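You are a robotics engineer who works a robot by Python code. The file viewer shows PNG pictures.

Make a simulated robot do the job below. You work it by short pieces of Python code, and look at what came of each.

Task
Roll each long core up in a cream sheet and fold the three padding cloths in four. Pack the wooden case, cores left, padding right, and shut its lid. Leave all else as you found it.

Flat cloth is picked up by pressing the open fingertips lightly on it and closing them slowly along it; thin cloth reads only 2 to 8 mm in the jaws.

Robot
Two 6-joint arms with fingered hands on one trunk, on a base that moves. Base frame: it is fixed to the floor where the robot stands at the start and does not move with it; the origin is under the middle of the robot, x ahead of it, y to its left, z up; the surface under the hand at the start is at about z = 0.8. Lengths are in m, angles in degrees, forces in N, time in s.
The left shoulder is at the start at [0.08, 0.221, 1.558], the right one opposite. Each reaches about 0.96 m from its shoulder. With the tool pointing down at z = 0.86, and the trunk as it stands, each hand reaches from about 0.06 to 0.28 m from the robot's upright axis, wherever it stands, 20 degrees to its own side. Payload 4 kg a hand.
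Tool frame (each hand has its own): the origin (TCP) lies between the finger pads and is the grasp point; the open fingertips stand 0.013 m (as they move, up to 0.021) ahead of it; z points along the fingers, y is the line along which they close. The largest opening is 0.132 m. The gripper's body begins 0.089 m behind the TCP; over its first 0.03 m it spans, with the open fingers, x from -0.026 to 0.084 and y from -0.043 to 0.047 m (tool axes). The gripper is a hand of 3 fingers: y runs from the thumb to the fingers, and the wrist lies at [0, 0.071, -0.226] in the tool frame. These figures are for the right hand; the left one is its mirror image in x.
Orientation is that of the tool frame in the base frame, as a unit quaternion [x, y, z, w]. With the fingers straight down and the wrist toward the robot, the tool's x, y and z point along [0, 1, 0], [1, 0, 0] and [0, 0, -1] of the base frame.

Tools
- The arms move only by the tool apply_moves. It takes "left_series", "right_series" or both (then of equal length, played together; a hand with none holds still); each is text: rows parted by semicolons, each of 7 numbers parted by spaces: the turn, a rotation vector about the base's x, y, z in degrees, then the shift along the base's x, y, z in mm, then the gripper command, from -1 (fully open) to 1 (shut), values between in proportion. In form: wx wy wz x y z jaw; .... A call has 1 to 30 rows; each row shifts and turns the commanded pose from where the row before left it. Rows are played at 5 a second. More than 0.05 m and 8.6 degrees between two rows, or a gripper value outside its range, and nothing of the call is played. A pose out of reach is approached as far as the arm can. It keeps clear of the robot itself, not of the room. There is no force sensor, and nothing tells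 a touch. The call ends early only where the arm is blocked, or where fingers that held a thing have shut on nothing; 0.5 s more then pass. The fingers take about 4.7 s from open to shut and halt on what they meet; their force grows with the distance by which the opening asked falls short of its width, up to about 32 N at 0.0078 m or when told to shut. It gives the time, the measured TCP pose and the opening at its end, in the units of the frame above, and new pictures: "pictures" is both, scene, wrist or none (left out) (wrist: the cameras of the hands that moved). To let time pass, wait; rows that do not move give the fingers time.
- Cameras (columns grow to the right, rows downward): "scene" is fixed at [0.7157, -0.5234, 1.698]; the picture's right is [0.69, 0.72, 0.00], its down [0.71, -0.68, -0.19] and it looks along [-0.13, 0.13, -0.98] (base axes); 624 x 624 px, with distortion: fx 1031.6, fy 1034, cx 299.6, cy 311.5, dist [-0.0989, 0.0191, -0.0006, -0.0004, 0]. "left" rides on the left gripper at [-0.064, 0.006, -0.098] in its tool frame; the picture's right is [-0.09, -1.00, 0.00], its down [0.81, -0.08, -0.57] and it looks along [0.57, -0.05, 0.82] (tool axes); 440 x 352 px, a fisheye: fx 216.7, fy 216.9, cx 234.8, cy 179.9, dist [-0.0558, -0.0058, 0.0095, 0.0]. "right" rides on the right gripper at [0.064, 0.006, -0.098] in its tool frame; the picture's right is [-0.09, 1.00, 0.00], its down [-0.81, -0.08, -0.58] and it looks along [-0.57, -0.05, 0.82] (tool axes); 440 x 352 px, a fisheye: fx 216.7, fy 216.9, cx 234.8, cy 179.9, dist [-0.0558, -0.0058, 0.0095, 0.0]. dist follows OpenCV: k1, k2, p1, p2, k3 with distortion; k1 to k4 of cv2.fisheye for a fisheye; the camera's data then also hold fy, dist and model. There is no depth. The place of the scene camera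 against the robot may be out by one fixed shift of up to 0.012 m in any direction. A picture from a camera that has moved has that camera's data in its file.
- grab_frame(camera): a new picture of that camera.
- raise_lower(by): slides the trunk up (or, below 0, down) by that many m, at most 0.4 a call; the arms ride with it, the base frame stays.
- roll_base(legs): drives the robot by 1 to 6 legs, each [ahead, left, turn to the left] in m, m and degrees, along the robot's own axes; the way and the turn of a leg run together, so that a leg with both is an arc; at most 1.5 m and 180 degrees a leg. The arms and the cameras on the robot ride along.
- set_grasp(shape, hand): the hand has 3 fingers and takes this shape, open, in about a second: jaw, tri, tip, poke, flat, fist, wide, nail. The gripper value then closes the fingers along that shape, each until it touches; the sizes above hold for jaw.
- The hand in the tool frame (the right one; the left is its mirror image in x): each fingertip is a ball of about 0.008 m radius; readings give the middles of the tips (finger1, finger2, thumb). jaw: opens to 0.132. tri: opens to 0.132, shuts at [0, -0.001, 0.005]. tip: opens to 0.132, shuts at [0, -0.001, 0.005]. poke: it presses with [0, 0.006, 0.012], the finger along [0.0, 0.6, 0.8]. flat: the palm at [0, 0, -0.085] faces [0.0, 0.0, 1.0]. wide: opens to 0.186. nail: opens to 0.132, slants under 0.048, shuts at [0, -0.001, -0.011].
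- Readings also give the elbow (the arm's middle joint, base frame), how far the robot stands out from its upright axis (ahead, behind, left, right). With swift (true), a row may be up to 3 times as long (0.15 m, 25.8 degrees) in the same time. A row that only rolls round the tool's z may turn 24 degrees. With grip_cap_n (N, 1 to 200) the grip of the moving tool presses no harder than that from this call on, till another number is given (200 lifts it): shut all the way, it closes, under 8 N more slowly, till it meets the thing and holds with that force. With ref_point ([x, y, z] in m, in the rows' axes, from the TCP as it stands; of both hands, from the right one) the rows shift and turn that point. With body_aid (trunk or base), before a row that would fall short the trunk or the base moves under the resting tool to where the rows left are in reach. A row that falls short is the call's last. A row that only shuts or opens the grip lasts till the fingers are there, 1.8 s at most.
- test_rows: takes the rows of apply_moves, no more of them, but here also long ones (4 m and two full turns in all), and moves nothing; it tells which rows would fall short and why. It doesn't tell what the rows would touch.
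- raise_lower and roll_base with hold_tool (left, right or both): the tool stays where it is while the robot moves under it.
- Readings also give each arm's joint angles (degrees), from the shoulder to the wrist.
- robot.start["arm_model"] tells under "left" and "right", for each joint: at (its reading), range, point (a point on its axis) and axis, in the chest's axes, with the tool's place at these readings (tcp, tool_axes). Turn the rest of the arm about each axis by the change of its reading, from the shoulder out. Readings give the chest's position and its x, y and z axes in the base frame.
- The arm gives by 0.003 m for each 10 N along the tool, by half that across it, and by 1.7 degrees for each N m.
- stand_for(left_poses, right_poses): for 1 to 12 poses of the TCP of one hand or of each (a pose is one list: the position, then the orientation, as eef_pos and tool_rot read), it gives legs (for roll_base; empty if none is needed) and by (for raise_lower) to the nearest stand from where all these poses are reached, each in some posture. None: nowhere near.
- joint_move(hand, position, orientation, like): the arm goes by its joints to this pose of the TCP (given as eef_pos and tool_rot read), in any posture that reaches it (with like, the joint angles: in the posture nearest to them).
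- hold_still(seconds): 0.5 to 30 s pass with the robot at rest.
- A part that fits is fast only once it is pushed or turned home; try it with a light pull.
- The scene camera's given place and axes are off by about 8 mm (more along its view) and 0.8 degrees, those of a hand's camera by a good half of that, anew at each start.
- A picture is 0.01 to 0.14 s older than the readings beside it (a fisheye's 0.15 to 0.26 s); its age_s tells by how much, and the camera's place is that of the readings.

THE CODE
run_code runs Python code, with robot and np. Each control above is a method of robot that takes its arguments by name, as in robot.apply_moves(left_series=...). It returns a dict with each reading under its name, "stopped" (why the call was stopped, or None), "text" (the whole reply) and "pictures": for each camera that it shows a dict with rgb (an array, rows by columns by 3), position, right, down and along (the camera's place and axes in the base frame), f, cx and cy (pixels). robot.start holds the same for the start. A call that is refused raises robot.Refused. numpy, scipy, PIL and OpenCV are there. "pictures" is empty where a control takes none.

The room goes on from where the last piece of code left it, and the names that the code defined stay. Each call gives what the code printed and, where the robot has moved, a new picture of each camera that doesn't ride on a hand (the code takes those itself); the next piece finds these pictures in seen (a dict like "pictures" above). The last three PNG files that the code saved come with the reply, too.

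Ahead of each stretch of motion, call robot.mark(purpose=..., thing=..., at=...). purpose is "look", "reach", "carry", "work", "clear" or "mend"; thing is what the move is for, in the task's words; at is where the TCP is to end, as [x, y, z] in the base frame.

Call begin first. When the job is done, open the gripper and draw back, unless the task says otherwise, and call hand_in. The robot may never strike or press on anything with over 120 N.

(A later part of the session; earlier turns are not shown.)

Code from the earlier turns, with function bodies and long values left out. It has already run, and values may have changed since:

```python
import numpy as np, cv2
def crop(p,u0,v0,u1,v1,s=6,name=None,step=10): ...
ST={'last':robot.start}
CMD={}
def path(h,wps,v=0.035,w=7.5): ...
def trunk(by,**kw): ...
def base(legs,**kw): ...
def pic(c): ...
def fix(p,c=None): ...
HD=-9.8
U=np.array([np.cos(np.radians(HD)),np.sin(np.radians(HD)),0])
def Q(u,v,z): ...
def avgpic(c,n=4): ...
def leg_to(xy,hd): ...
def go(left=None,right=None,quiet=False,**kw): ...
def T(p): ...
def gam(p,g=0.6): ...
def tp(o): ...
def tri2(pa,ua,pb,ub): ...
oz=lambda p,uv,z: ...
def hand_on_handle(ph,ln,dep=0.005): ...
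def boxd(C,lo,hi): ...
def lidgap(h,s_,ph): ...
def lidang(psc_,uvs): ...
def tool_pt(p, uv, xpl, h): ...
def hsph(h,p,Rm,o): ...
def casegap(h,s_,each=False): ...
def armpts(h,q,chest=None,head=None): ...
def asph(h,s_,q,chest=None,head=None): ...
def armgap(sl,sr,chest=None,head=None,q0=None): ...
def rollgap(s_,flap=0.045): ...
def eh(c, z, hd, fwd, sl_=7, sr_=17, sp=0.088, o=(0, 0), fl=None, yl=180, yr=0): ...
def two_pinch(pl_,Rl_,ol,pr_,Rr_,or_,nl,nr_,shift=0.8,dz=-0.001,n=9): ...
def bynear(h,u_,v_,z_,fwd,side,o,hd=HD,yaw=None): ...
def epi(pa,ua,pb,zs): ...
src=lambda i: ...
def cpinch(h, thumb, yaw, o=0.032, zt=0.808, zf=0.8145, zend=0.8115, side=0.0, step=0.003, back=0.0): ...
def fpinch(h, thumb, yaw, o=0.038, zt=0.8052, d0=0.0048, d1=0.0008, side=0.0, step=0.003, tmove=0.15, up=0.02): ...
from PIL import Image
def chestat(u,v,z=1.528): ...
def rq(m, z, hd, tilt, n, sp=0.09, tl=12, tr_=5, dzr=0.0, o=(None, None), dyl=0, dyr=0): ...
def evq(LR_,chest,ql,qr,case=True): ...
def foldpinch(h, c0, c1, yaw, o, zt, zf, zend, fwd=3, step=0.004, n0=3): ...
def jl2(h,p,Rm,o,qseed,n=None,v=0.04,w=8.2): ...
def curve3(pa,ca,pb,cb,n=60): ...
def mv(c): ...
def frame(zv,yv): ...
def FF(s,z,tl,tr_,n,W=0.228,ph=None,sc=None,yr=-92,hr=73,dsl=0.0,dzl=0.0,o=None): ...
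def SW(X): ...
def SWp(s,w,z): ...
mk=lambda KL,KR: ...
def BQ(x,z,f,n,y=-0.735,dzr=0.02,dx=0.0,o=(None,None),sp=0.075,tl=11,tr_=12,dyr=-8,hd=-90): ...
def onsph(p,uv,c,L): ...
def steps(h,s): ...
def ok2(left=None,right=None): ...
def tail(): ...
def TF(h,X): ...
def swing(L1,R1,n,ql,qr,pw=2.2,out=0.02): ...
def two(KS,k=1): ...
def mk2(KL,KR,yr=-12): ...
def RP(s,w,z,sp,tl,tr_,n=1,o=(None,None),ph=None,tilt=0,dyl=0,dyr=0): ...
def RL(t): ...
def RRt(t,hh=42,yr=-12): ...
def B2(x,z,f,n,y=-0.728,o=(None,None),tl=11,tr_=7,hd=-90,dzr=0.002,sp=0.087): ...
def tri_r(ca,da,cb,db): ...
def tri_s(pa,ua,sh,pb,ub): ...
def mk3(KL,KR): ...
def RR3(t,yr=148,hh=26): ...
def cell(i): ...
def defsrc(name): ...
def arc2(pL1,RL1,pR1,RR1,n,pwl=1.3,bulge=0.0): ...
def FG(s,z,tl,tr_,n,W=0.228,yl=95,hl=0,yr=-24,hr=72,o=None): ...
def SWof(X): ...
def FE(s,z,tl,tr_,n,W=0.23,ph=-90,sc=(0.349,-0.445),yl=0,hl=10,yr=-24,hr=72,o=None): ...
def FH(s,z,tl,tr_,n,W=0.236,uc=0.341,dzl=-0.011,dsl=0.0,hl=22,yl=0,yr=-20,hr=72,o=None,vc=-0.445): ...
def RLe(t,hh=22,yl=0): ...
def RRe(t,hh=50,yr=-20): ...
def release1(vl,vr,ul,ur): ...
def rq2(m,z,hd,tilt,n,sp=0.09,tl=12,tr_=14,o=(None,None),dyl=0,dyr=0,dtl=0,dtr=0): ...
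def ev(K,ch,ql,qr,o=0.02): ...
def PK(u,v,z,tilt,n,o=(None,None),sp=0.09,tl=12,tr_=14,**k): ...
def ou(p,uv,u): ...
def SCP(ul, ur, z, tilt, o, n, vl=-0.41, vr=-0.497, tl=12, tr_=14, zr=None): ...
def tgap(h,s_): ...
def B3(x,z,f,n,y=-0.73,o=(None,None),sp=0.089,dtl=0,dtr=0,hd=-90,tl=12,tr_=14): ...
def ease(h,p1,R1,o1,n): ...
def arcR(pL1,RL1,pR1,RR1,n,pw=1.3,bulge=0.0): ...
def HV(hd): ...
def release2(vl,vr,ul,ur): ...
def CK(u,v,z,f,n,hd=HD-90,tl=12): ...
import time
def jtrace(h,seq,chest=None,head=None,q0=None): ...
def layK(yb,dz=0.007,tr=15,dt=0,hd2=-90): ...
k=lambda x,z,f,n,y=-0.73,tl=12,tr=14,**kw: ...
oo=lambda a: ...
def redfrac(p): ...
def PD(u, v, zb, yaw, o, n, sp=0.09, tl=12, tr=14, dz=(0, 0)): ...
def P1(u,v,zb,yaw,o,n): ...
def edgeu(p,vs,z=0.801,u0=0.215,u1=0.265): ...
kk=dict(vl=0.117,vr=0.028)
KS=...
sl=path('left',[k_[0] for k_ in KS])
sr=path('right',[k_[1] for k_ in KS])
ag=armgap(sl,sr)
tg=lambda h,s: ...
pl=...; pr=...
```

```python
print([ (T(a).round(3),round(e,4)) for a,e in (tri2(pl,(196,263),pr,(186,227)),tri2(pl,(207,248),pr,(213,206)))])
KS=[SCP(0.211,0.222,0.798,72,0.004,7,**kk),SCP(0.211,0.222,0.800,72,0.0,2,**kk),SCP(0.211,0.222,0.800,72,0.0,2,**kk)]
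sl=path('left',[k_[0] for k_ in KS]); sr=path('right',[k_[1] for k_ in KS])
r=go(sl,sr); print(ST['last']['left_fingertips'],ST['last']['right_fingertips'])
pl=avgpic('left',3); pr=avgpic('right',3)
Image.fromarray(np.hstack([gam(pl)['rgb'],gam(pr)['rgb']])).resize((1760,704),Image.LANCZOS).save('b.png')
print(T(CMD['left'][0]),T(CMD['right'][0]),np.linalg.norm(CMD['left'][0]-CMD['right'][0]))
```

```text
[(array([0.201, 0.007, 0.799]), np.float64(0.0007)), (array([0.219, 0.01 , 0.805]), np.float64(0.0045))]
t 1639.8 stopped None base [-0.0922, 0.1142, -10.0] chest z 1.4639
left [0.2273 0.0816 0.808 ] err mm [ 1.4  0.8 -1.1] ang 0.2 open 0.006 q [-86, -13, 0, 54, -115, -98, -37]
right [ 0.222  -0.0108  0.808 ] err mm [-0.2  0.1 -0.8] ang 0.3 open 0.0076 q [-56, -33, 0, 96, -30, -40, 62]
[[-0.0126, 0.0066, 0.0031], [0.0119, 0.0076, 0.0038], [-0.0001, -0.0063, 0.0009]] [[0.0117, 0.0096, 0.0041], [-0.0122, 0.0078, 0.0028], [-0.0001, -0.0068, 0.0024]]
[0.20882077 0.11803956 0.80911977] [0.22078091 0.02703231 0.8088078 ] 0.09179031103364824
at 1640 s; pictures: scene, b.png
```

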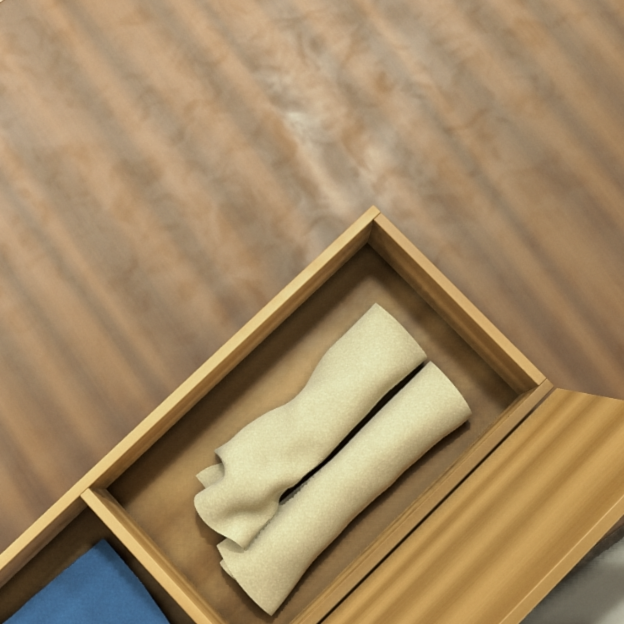

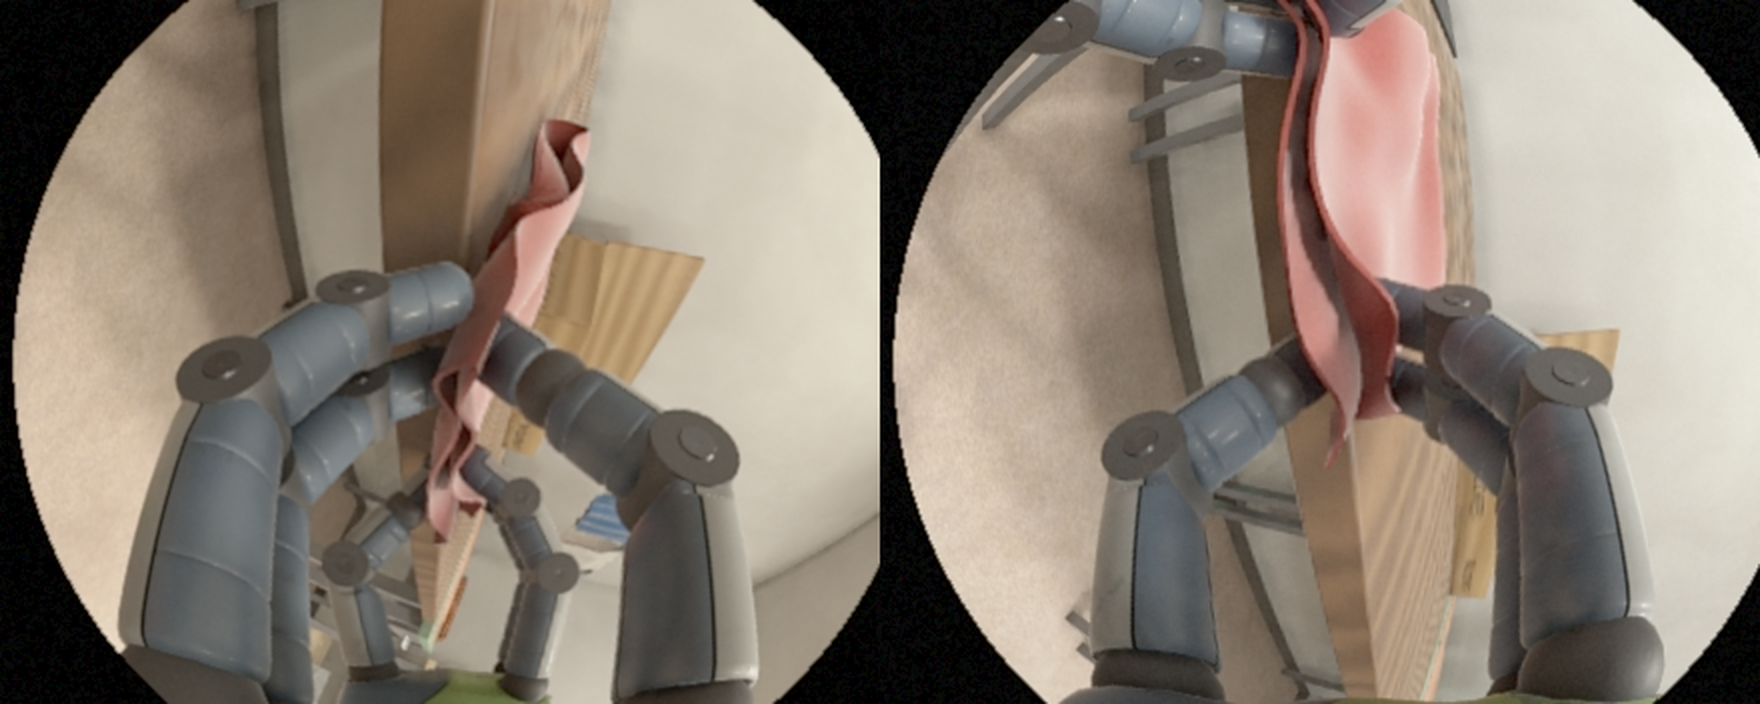

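```python
vm=0.0725
def CK2(u,v,z,f,n,hd=HD-90,tl=12,sp=0.091): return rq2(Q(u,v,0)[:2],z,hd,f,n,sp=sp,tl=tl,tr_=14)
KS=[CK2(0.215,vm,0.835,70,2,hd=HD-85),CK2(0.245,vm,0.895,66,3,hd=HD-89),CK2(0.29,vm,0.965,62,4),CK2(0.345,vm-0.005,1.035,60,5),CK2(0.39,vm-0.06,1.08,60,5,hd=HD-87,tl=13),CK2(0.385,0.09-0.225,1.082,60,7,hd=-90,tl=15)]
sl,sr=two(KS); g=armgap(sl,sr); print(g.min(),min(tg('left',s) for s in sl),min(tg('right',s) for s in sr))
robot.mark(purpose='carry',thing='red padding cloth',at=B3(0.615,1.145,58,1)[1][0].tolist())
if ok2(sl,sr) and g.min()>0.012:
    r=go(sl[:14],sr[:14]); pl1=pic('left'); pr1=pic('right')
    if not r['bad']: r=go(sl[14:],sr[14:])
    if not r['bad']:
        trunk(0.065); robot.hold_still(seconds=0.5)
        pl=avgpic('left',2); pr=avgpic('right',2)
        Image.fromarray(np.hstack([gam(pl1)['rgb'],gam(pr1)['rgb']])).resize((1760,704),Image.LANCZOS).save('a.png')
        Image.fromarray(np.hstack([gam(pl)['rgb'],gam(pr)['rgb']])).resize((1760,704),Image.LANCZOS).save('b.png')
```

```text
0.019 0.016782673941884454 0.010185292482824598
26 rows: every row is in reach
left fingertips at the last pose, as now bent (base frame): [[0.359, -0.141, 1.072], [0.354, -0.164, 1.075], [0.361, -0.152, 1.086]]
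right fingertips at the last pose, as now bent (base frame): [[0.362, -0.231, 1.087], [0.366, -0.254, 1.085], [0.355, -0.243, 1.074]]
t 1643.3 stopped None base [-0.0922, 0.1142, -10.0] chest z 1.4639
left [0.36   0.051  1.0333] err mm [ 1.8  0.7 -0.4] ang 0.5 open 0.0061 q [-46, -25, 0, 117, -106, -38, -73]
right [ 0.3432 -0.0389  1.0323] err mm [ 0.3  0.5 -1.4] ang 0.4 open 0.0068 q [-22, -19, 0, 133, 3, -92, 12]
t 1647.3 stopped None base [-0.0922, 0.1142, -10.0] chest z 1.4639
left [ 0.3573 -0.1523  1.0811] err mm [ 0.9  0.8 -0.9] ang 0.2 open 0.0061 q [-65, 7, 0, 95, -96, -62, -90]
right [ 0.3573 -0.2441  1.0804] err mm [ 0.9 -0.  -1.6] ang 0.3 open 0.0067 q [25, -4, 0, 129, 22, -114, -35]
t 1649.0 stopped None base [-0.0922, 0.1142, -10.0] chest z 1.5288
left [ 0.3571 -0.1527  1.1449] err mm [0. 0. 0.] ang 0.0 open 0.0061 q [-65, 7, 0, 95, -96, -62, -90]
right [ 0.3564 -0.2449  1.1441] err mm [0. 0. 0.] ang 0.0 open 0.0067 q [26, -4, 0, 129, 22, -114, -36]
at 1650 s; pictures: scene, a.png, b.png
```

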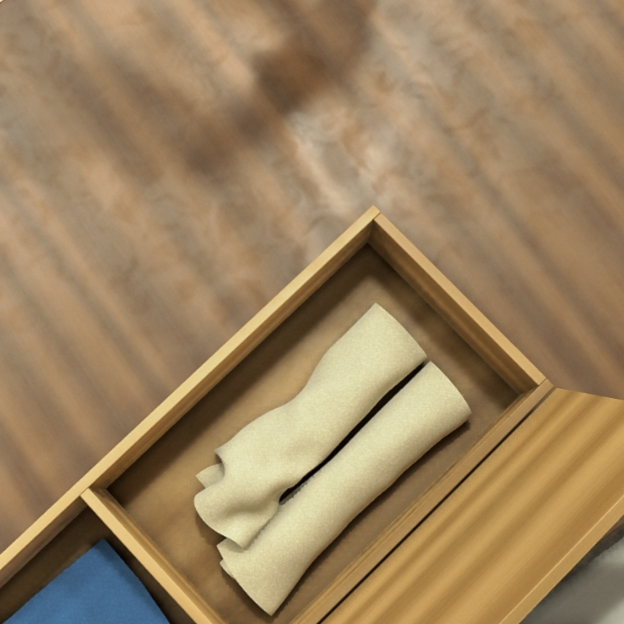

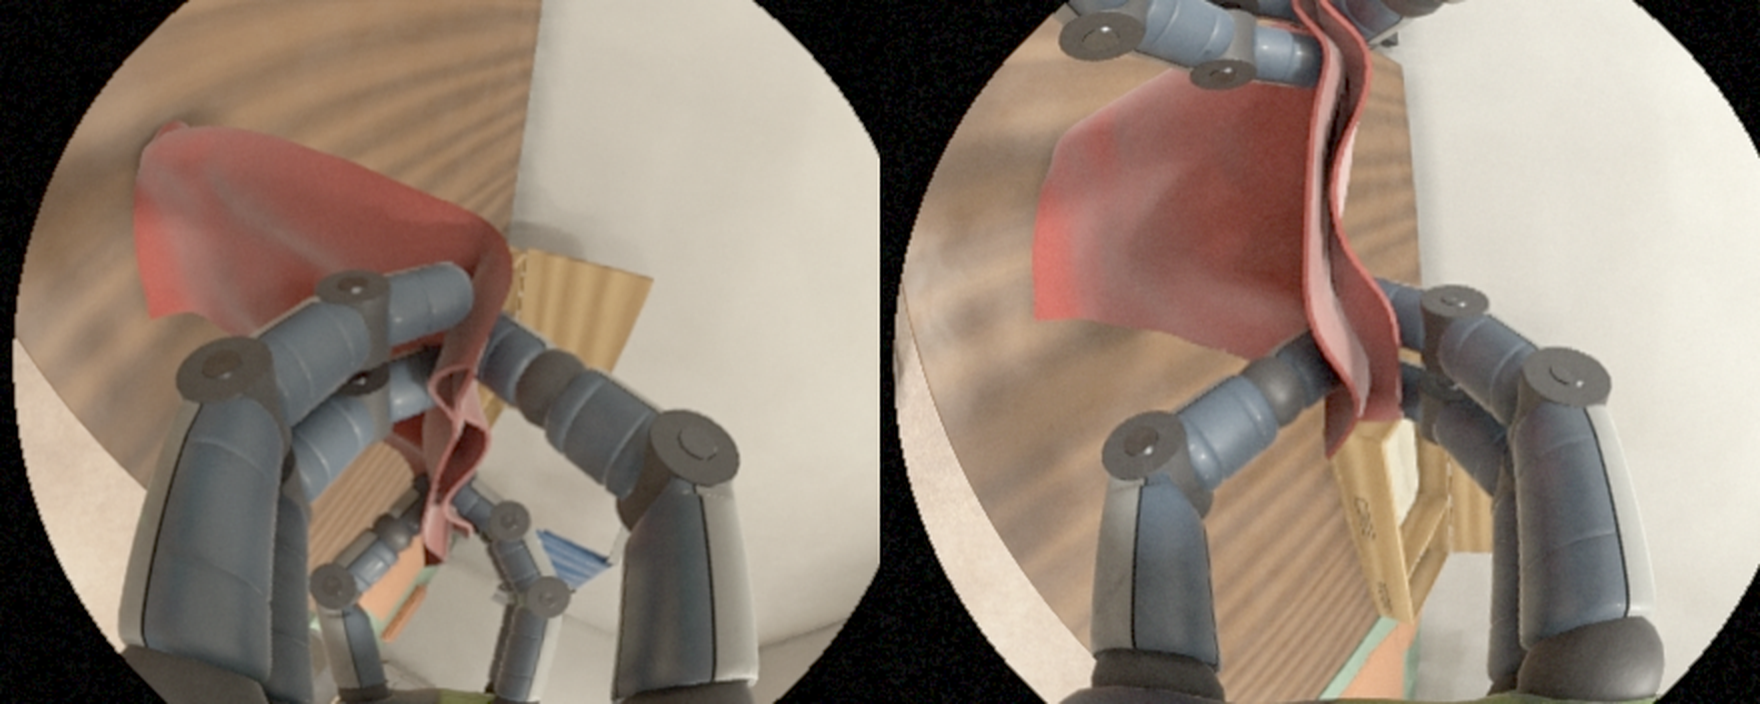

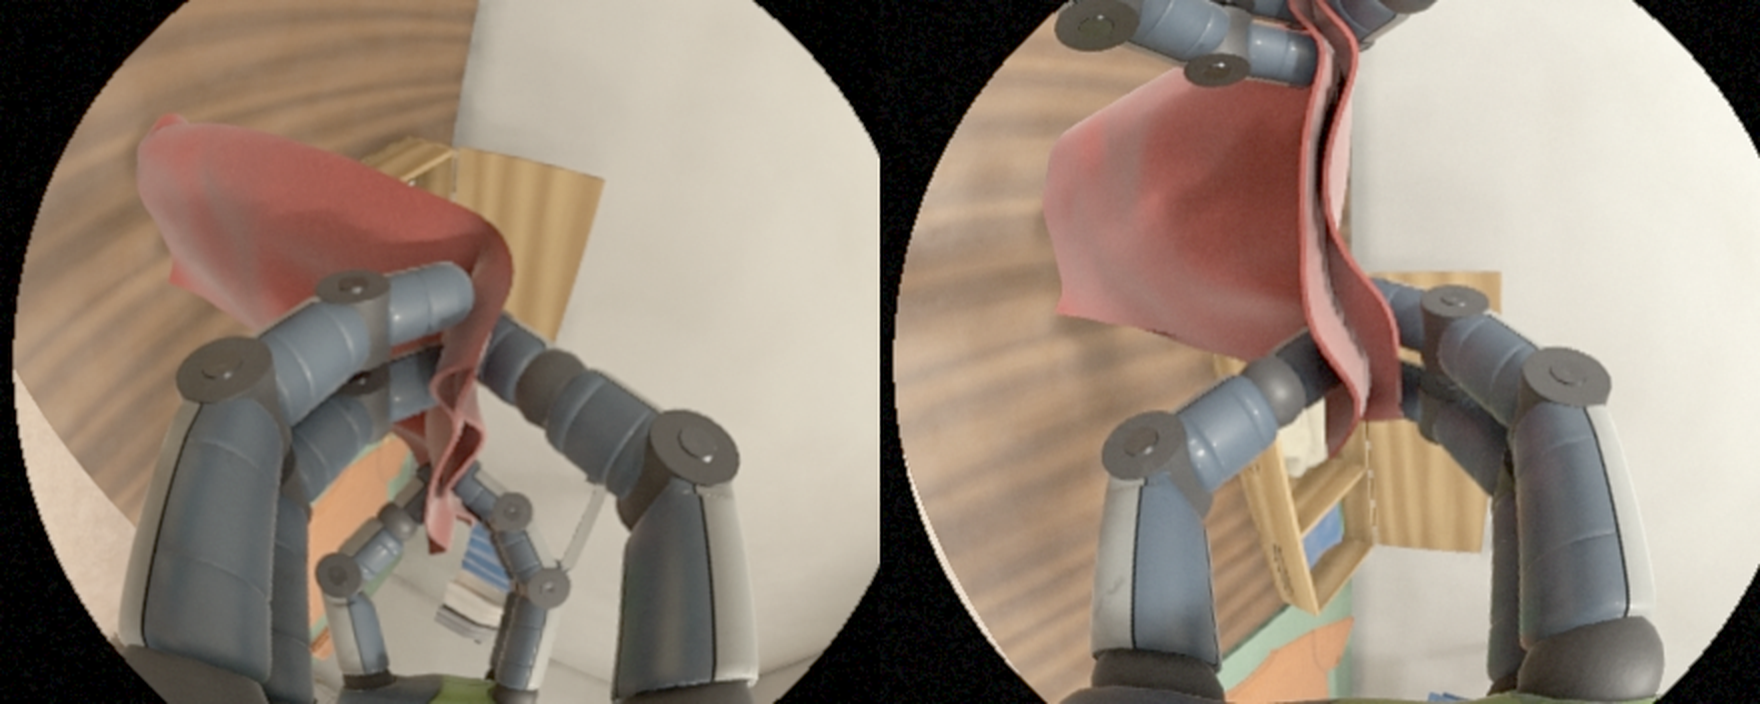

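```python
print(tri2(pl,(84,141),pr,(89,157)))
r=base([leg_to(Q(0.23,-0.39,0),HD)]); robot.hold_still(seconds=1.5)
ps=pic('scene'); pl=avgpic('left',2); pr=avgpic('right',2)
crop(gam(pl,0.7),20,10,300,220,4,'l.png'); crop(gam(pr,0.7),20,10,300,220,4,'r.png'); crop(ps,0,480,260,624,4,'s.png')
```

```text
(array([ 0.36006233, -0.24295334,  0.90097103]), np.float64(0.007286287784113365))
t 1653.8 stopped None base [0.1541, -0.4239, -10.4] chest z 1.5286
left [ 0.6076 -0.6962  1.1454] err mm [0. 0. 0.] ang 0.0 open 0.0061 q [-65, 7, 0, 95, -96, -62, -90]
right [ 0.6065 -0.7875  1.145 ] err mm [0. 0. 0.] ang 0.0 open 0.0067 q [25, -4, 0, 129, 22, -114, -36]
at 1656 s; pictures: scene, l.png, r.png, s.png
```

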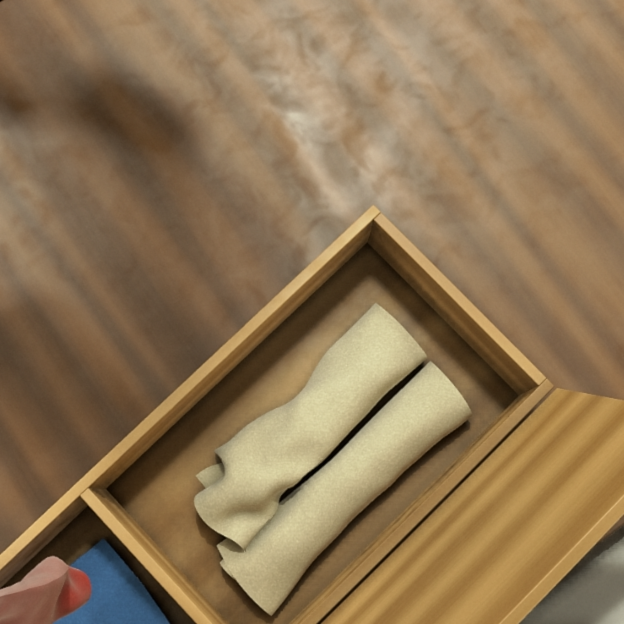

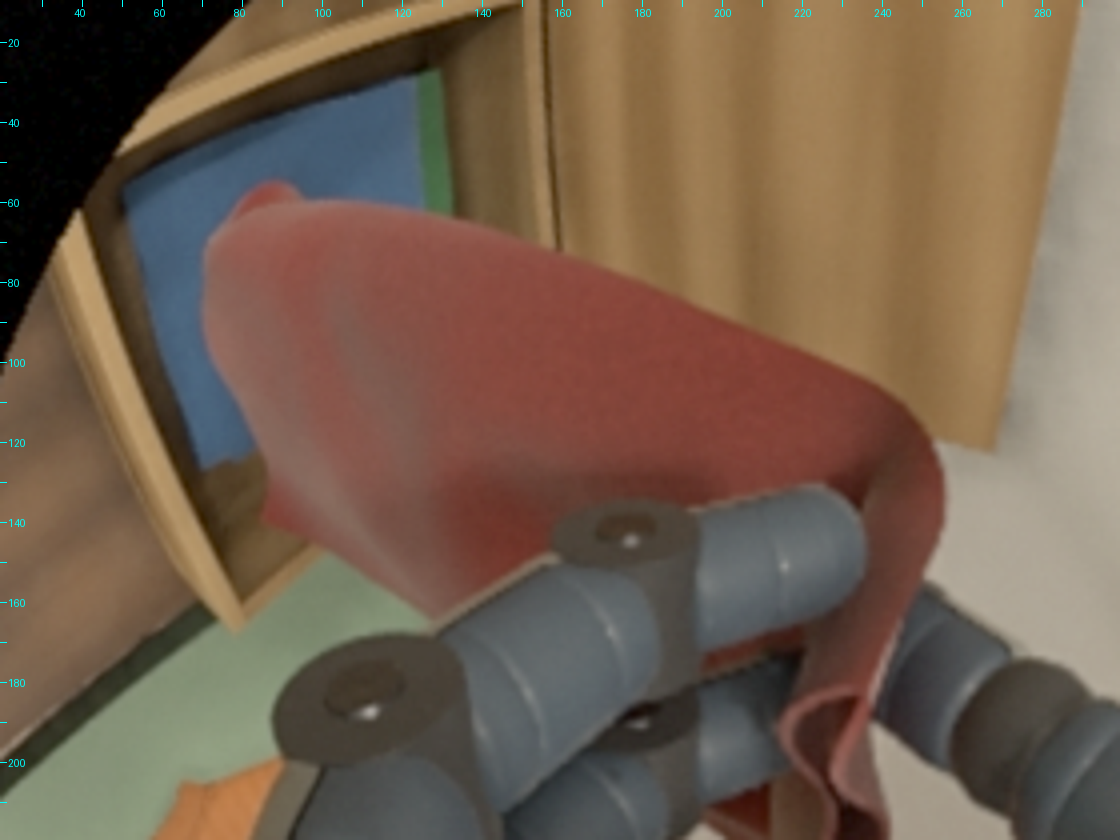

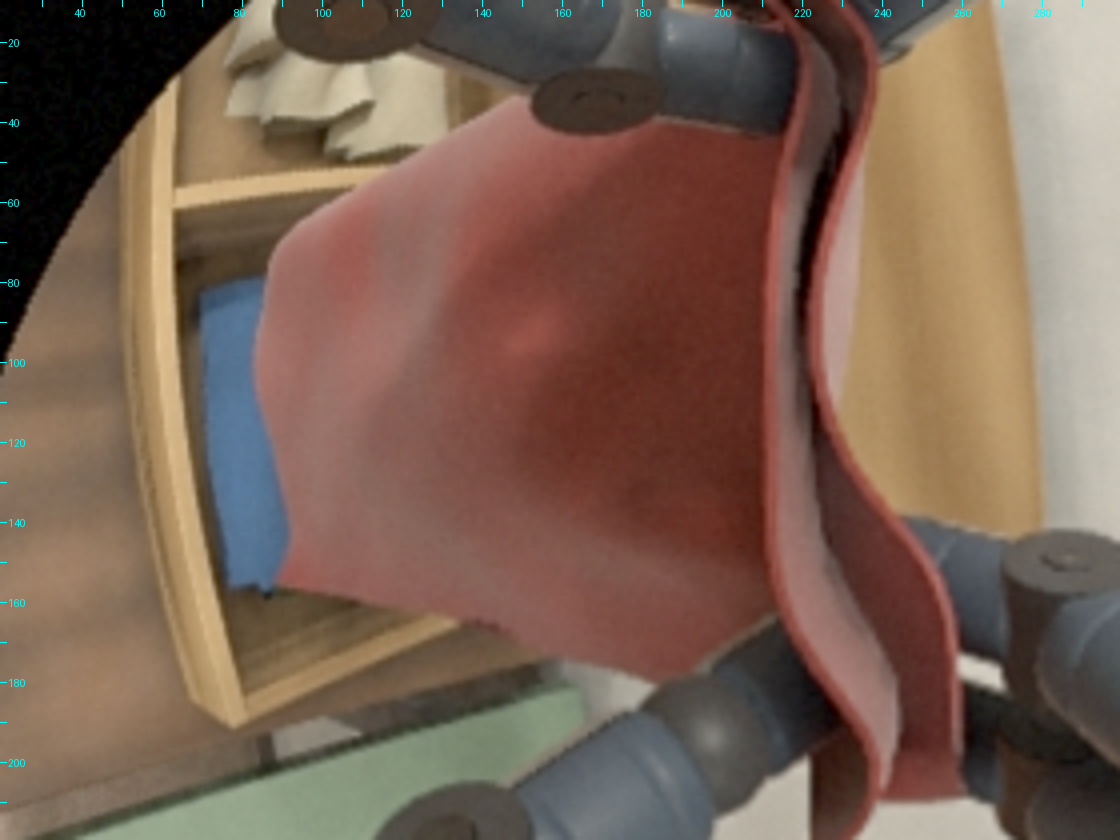

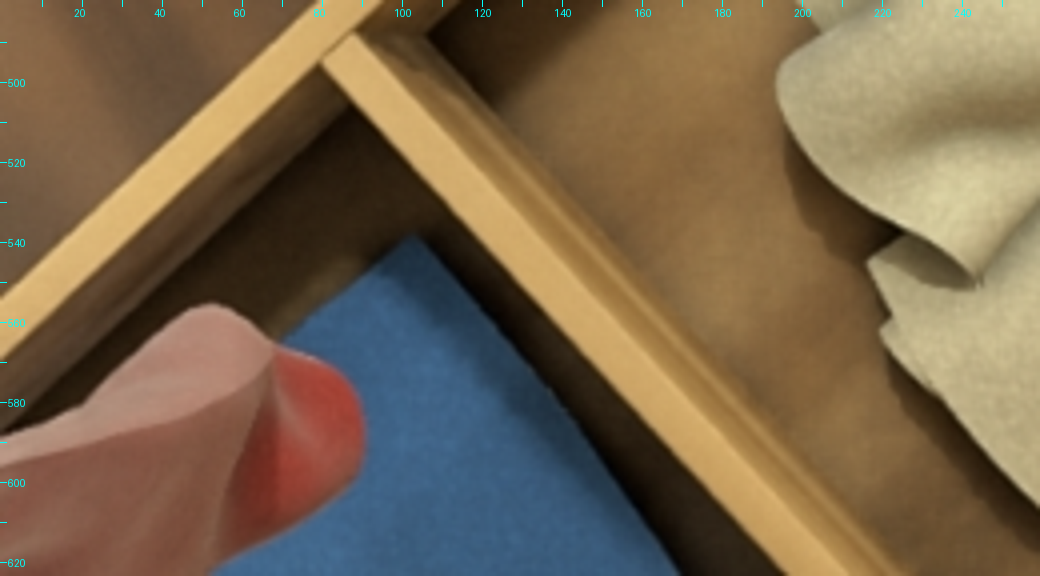

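```python
ps=avgpic('scene',4); pl=avgpic('left',5); pr=avgpic('right',5)
for a,b in (((91,588),(88,55)),((88,577),(84,56)),((52,556),(72,72)),((68,566),(80,62)),((80,606),(93,58))):
    P_,e=tri2(ps,a,pl,b); print(a,b,P_.round(3),round(e,4))
print(tri2(pl,(85,140),pr,(89,156)))
for p,pts in ((pl,[(72,70),(70,85),(75,104),(86,124),(85,140)]),(pr,[(89,69),(84,95),(88,120),(92,143),(89,156)])):
    for uv in pts: print(p['cam'],uv,[np.round(oz(fix(p),uv,z),3).tolist() for z in (0.89,0.90)])
crop(gam(ps,0.7),0,540,120,624,10,'s.png'); crop(gam(pl,0.6),55,40,145,150,9,'l.png')
```

```text
(91, 588) (88, 55) [ 0.649 -0.673  0.901] 0.0118
(88, 577) (84, 56) [ 0.642 -0.67   0.904] 0.0093
(52, 556) (72, 72) [ 0.615 -0.677  0.924] 0.007
(68, 566) (80, 62) [ 0.628 -0.671  0.924] 0.0099
(80, 606) (93, 58) [ 0.654 -0.683  0.906] 0.019
(array([ 0.61022179, -0.78398397,  0.90117353]), np.float64(0.00511328355336651))
left (72, 70) [[0.626, -0.681, 0.89], [0.623, -0.679, 0.9]]
left (70, 85) [[0.618, -0.7, 0.89], [0.615, -0.697, 0.9]]
left (75, 104) [[0.616, -0.73, 0.89], [0.614, -0.726, 0.9]]
left (86, 124) [[0.622, -0.77, 0.89], [0.619, -0.765, 0.9]]
left (85, 140) [[0.61, -0.793, 0.89], [0.608, -0.787, 0.9]]
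right (89, 69) [[0.634, -0.657, 0.89], [0.631, -0.66, 0.9]]
right (84, 95) [[0.623, -0.697, 0.89], [0.62, -0.699, 0.9]]
right (88, 120) [[0.626, -0.736, 0.89], [0.622, -0.737, 0.9]]
right (92, 143) [[0.626, -0.771, 0.89], [0.622, -0.771, 0.9]]
right (89, 156) [[0.616, -0.788, 0.89], [0.613, -0.787, 0.9]]
at 1656 s; pictures: s.png, l.png
```

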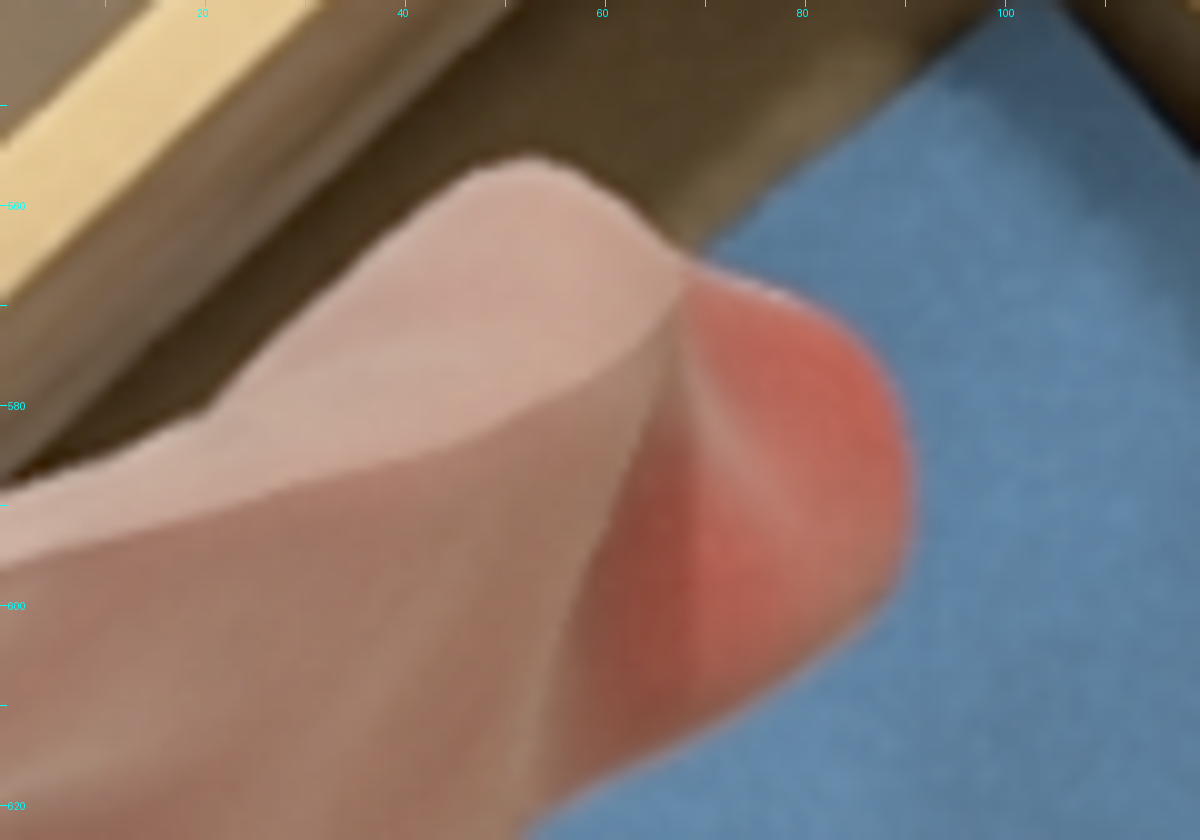

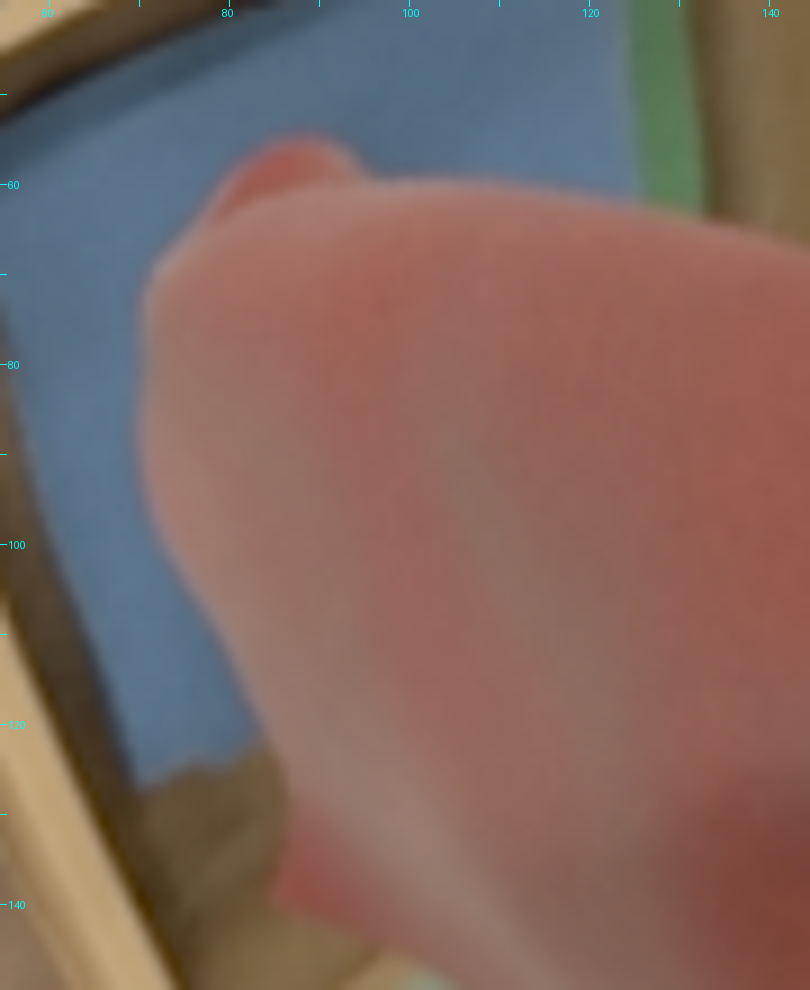

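```python
k=lambda x,z,f,n,y=-0.741,tl=15,tr=15,**kw: B3(x,z,f,n,y=y,tl=tl,tr_=tr,sp=kw.pop('sp',0.0915),**kw)
KS=[k(0.596,1.115,59,2,tl=16,tr=16),k(0.578,1.09,59,2,tl=17,tr=17),k(0.576,1.070,58,2,tl=17,tr=17),k(0.586,1.061,56,2,tl=17,tr=17),k(0.622,1.057,52,2,tl=16,tr=15),k(0.662,1.049,47,2,tl=15,tr=14),k(0.694,1.038,43,2,tl=14,tr=14),k(0.718,1.012,38,2,tl=13,tr=14)]
sl,sr=two(KS)
g=ok2(sl,sr); cg=min(min(casegap('left',s) for s in sl),min(casegap('right',s) for s in sr)); ag=armgap(sl,sr); print(g,ag,cg)
if g and ag.min()>0.011 and cg>0.01:
    robot.mark(purpose='carry',thing='red padding cloth',at=[0.718,-0.741,1.012])
    go(sl[:6],sr[:6]); time.sleep(0.5); ps1=pic('scene')
    go(sl[6:],sr[6:])
    ps=pic('scene'); pl=avgpic('left',2); pr=avgpic('right',2)
    crop(gam(pl,0.7),20,10,300,220,4,'l.png'); crop(gam(pr,0.7),20,10,300,220,4,'r.png'); crop(gam(ps1,.7),0,480,200,624,5,'s.png')
```

```text
16 rows: every row is in reach
left fingertips at the last pose, as now bent (base frame): [[0.715, -0.682, 1.004], [0.712, -0.706, 1.008], [0.723, -0.694, 1.016]]
right fingertips at the last pose, as now bent (base frame): [[0.723, -0.772, 1.016], [0.726, -0.796, 1.013], [0.712, -0.784, 1.008]]
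True [0.02  0.02  0.02  0.02  0.02  0.022 0.023 0.026 0.028 0.031 0.03  0.028
 0.027 0.026 0.025 0.024] 0.08073308788900266
t 1658.4 stopped None base [0.154, -0.4239, -10.4] chest z 1.5286
left [ 0.5771 -0.6932  1.072 ] err mm [-0.4  2.   0.6] ang 0.2 open 0.0061 q [-68, 5, 0, 86, -100, -66, -78]
right [ 0.5771 -0.7847  1.0718] err mm [-0.4  2.   0.4] ang 0.3 open 0.0067 q [29, -10, 0, 122, 22, -106, -46]
t 1660.9 stopped None base [0.1541, -0.4239, -10.4] chest z 1.5286
left [ 0.7173 -0.6935  1.013 ] err mm [-0.7  1.8  1. ] ang 0.2 open 0.0061 q [-49, 17, 0, 74, -76, -50, -89]
right [ 0.7174 -0.7842  1.0131] err mm [-0.6  2.5  1.1] ang 0.3 open 0.0067 q [12, 15, 0, 90, 9, -111, -28]
at 1661 s; pictures: scene, l.png, r.png, s.png
```

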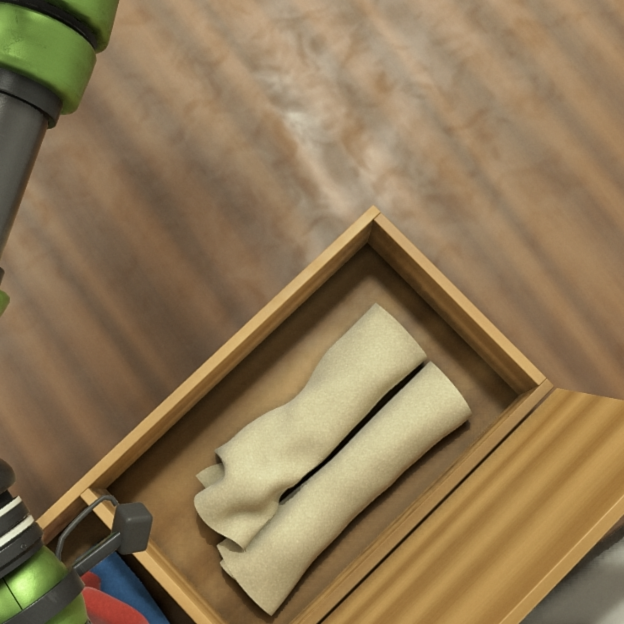

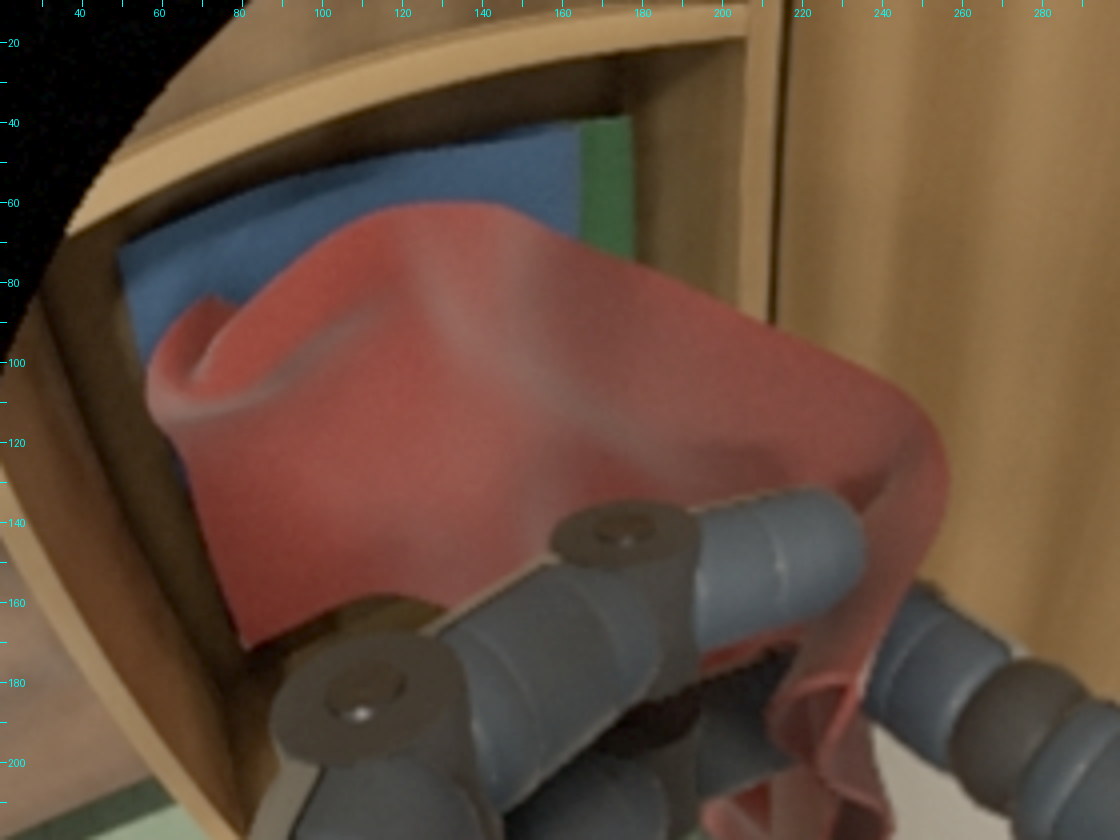

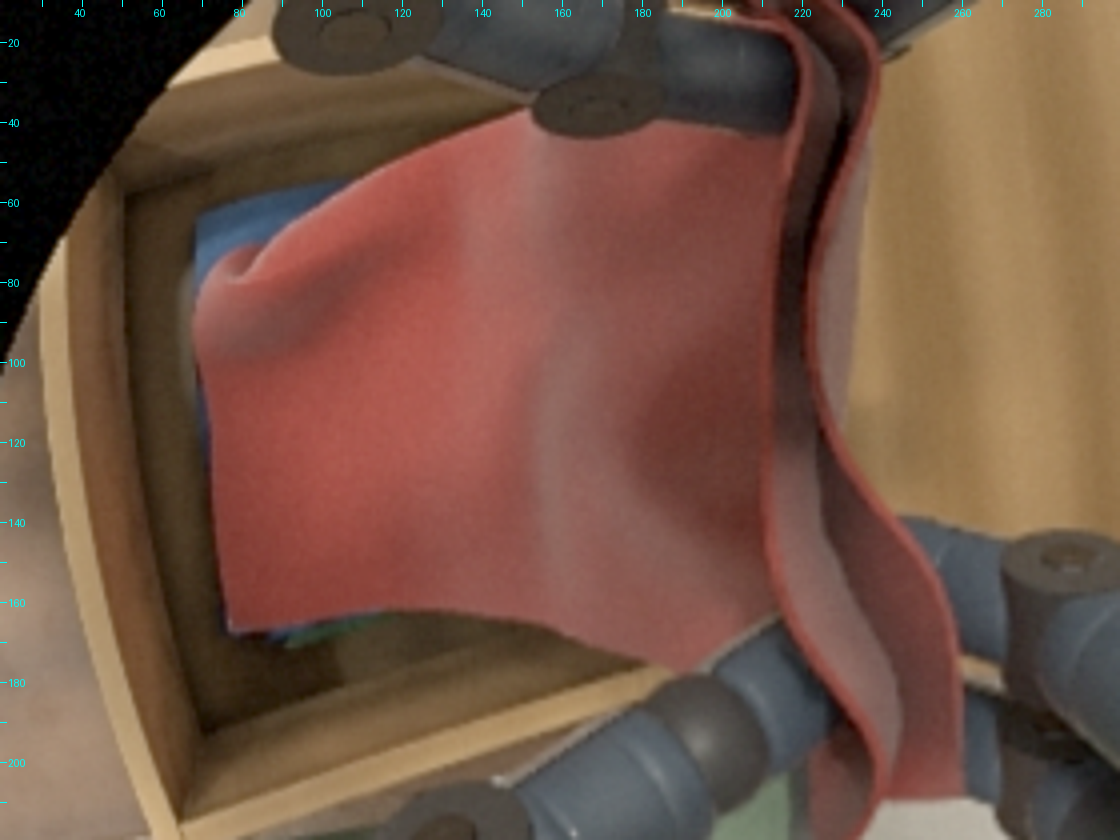

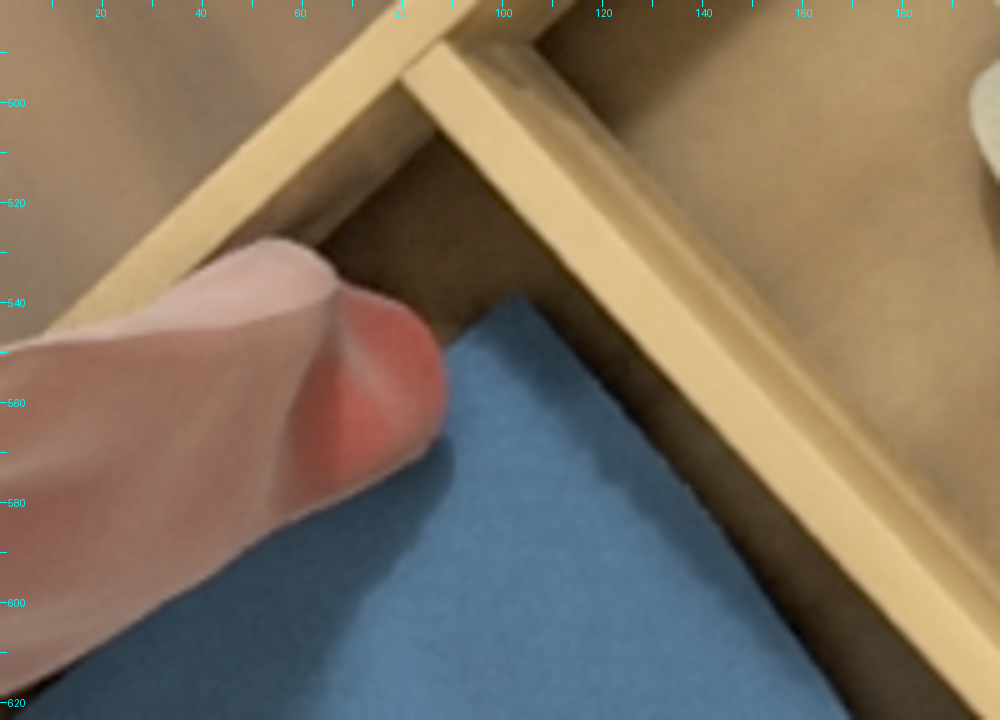

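```python
ps=avgpic('scene',4); pl=avgpic('left',8); pr=avgpic('right',8)
def enh2(p,u0,v0,u1,v1,s):
    im=np.asarray(crop(p,u0,v0,u1,v1,s)).astype(np.float32)
    b=cv2.GaussianBlur(im,(0,0),s*1.2); im=np.clip(im+1.2*(im-b),0,255)
    lo,hi=np.percentile(im,1),np.percentile(im,99.5); return Image.fromarray((np.clip((im-lo)/(hi-lo),0,1)**0.8*255).astype(np.uint8))
im=Image.new('RGB',(1900,800))
im.paste(enh2(pl,45,60,115,135,10),(0,0)); im.paste(enh2(pr,58,50,118,115,11),(700,0)); im.paste(enh2(ps,70,555,125,624,9),(1380,0)); im.save('z.png')
for a,b in (((57,104),(68,88)),((73,84),(82,71)),((68,102),(80,79)),((66,121),(71,106)),((81,172),(77,167))):
    P_,e=tri2(pl,a,pr,b); print(a,b,P_.round(3),round(e,4))
```

```text
(57, 104) (68, 88) [ 0.619 -0.689  0.831] 0.0034
(73, 84) (82, 71) [ 0.642 -0.674  0.836] 0.0018
(68, 102) (80, 79) [ 0.637 -0.687  0.851] 0.005
(66, 121) (71, 106) [ 0.623 -0.713  0.833] 0.0017
(81, 172) (77, 167) [ 0.616 -0.785  0.84 ] 0.0042
at 1661 s; pictures: z.png
```

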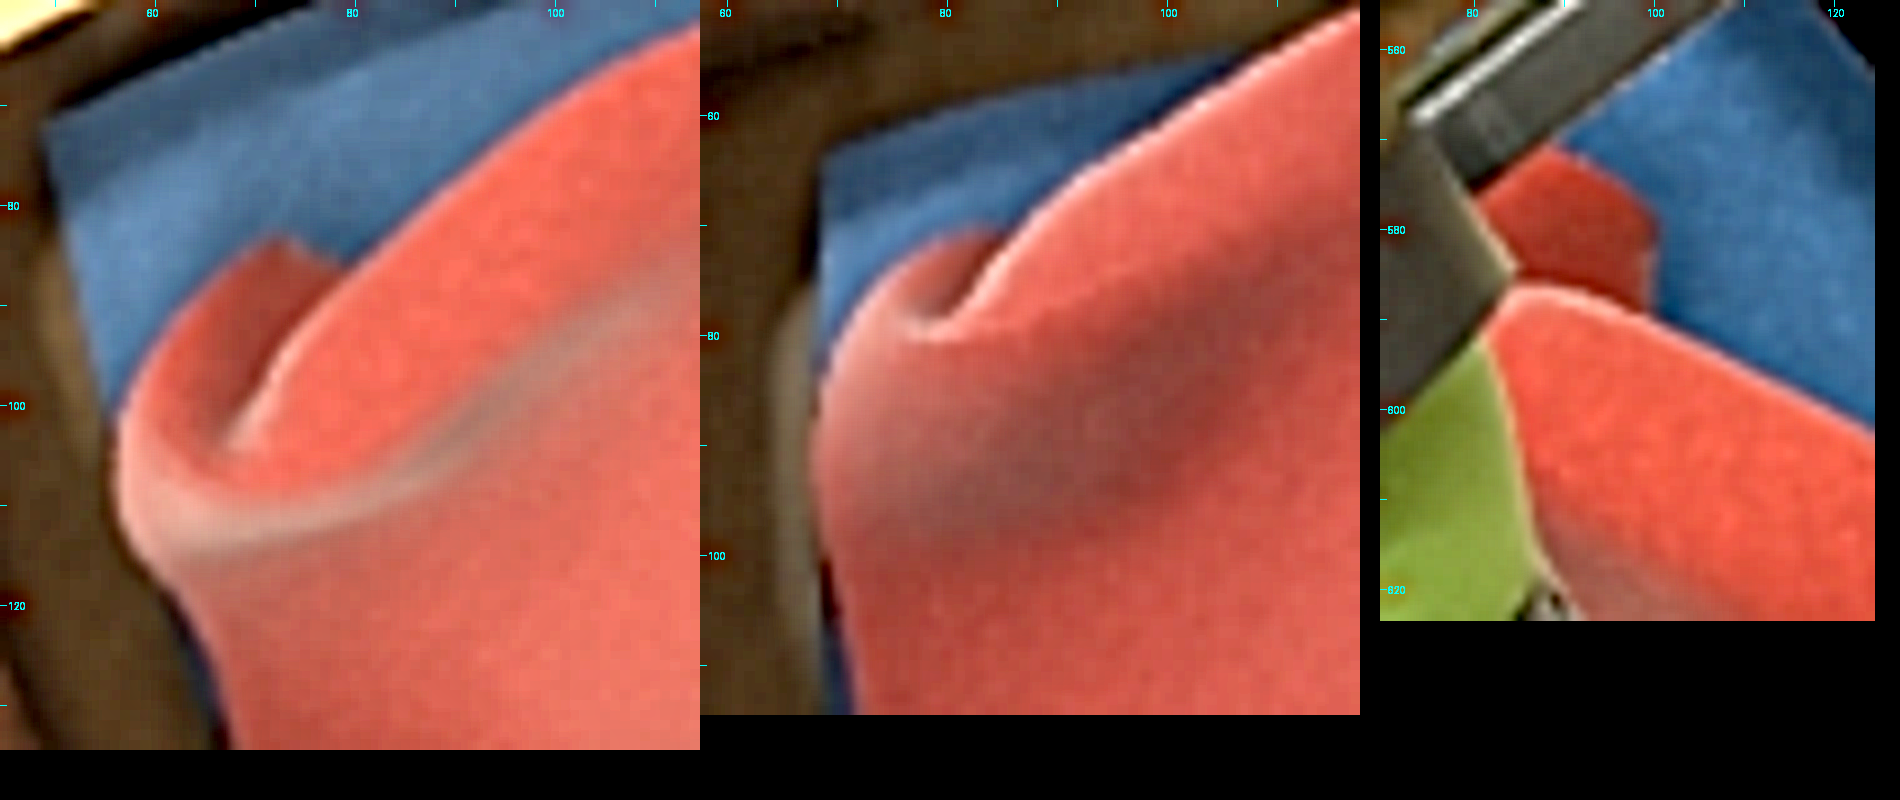

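```python
KS=[k(0.69,1.055,46,2,tl=14,tr=14),k(0.645,1.11,56,3),k(0.612,1.146,60,3)]
sl,sr=two(KS); g=ok2(sl,sr); ag=armgap(sl,sr); print(ag.min())
ch=chestat(-0.115,-0.435,1.4636)
for K in (CK2(0.44,-0.55,1.08,58,1,hd=HD-84,tl=14),CK2(0.49,-0.46,1.06,55,1),CK2(0.485,-0.455,1.043,55,1),CK2(0.40,-0.455,1.02,57,1),CK2(0.31,-0.455,0.945,62,1),CK2(0.25,-0.455,0.875,67,1),CK2(0.215,-0.455,0.812,72,1)):
    ev(K,ch,[-46,-25,0,117,-106,-38,-73],[-22,-19,0,133,3,-92,12],o=0.0)
if g and ag.min()>0.011:
    robot.mark(purpose='mend',thing='red padding cloth (smooth out its dog-ear)',at=Q(0.22,-0.5,0.812).tolist())
    r=go(sl,sr); time.sleep(0.8)
    ps=avgpic('scene',2); pl=avgpic('left',2); pr=avgpic('right',2)
    crop(gam(pl,0.7),20,10,300,220,4,'l.png'); crop(gam(ps,.7),0,480,200,624,5,'s.png')
```

```text
8 rows: every row is in reach
left fingertips at the last pose, as now bent (base frame): [[0.613, -0.682, 1.138], [0.608, -0.706, 1.141], [0.615, -0.694, 1.151]]
right fingertips at the last pose, as now bent (base frame): [[0.615, -0.772, 1.153], [0.62, -0.795, 1.149], [0.609, -0.784, 1.14]]
0.02
[-47, -3, 0, 107, -87, -41, -95] 0.000 [2, 0, 0, 125, 14, -109, -12] 0.000 gap 0.026 case 0.258 0.258
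[-27, -6, 0, 109, -67, -19, -109] 0.000 [-14, 8, 0, 113, 8, -105, 6] 0.000 gap 0.022 case 0.228 0.239
[-26, -7, 0, 107, -75, -18, -100] 0.000 [-14, 6, 0, 112, 7, -102, 7] 0.000 gap 0.022 case 0.219 0.222
[-35, -18, 0, 112, -99, -26, -77] 0.000 [-19, -8, 0, 123, 5, -96, 10] 0.000 gap 0.022 case 0.198 0.199
[-52, -26, 0, 101, -121, -50, -53] 0.000 [-28, -26, 0, 122, 0, -73, 17] 0.000 gap 0.022 case 0.121 0.121
[-70, -23, 0, 82, -121, -75, -45] 0.000 [-41, -34, 0, 112, -10, -52, 34] 0.000 gap 0.022 case 0.037 0.046
[-83, -14, 0, 56, -117, -95, -37] 0.000 [-57, -33, 0, 97, -29, -41, 63] 0.000 gap 0.022 case -0.046 -0.022
t 1663.3 stopped None base [0.1541, -0.4239, -10.4] chest z 1.5286
left [ 0.611  -0.6928  1.1465] err mm [-1.   2.5  0.5] ang 0.2 open 0.0061 q [-64, 7, 0, 95, -96, -62, -90]
right [ 0.611  -0.7846  1.1469] err mm [-1.   2.1  0.9] ang 0.4 open 0.0066 q [25, -3, 0, 128, 22, -114, -36]
at 1665 s; pictures: scene, l.png, s.png
```

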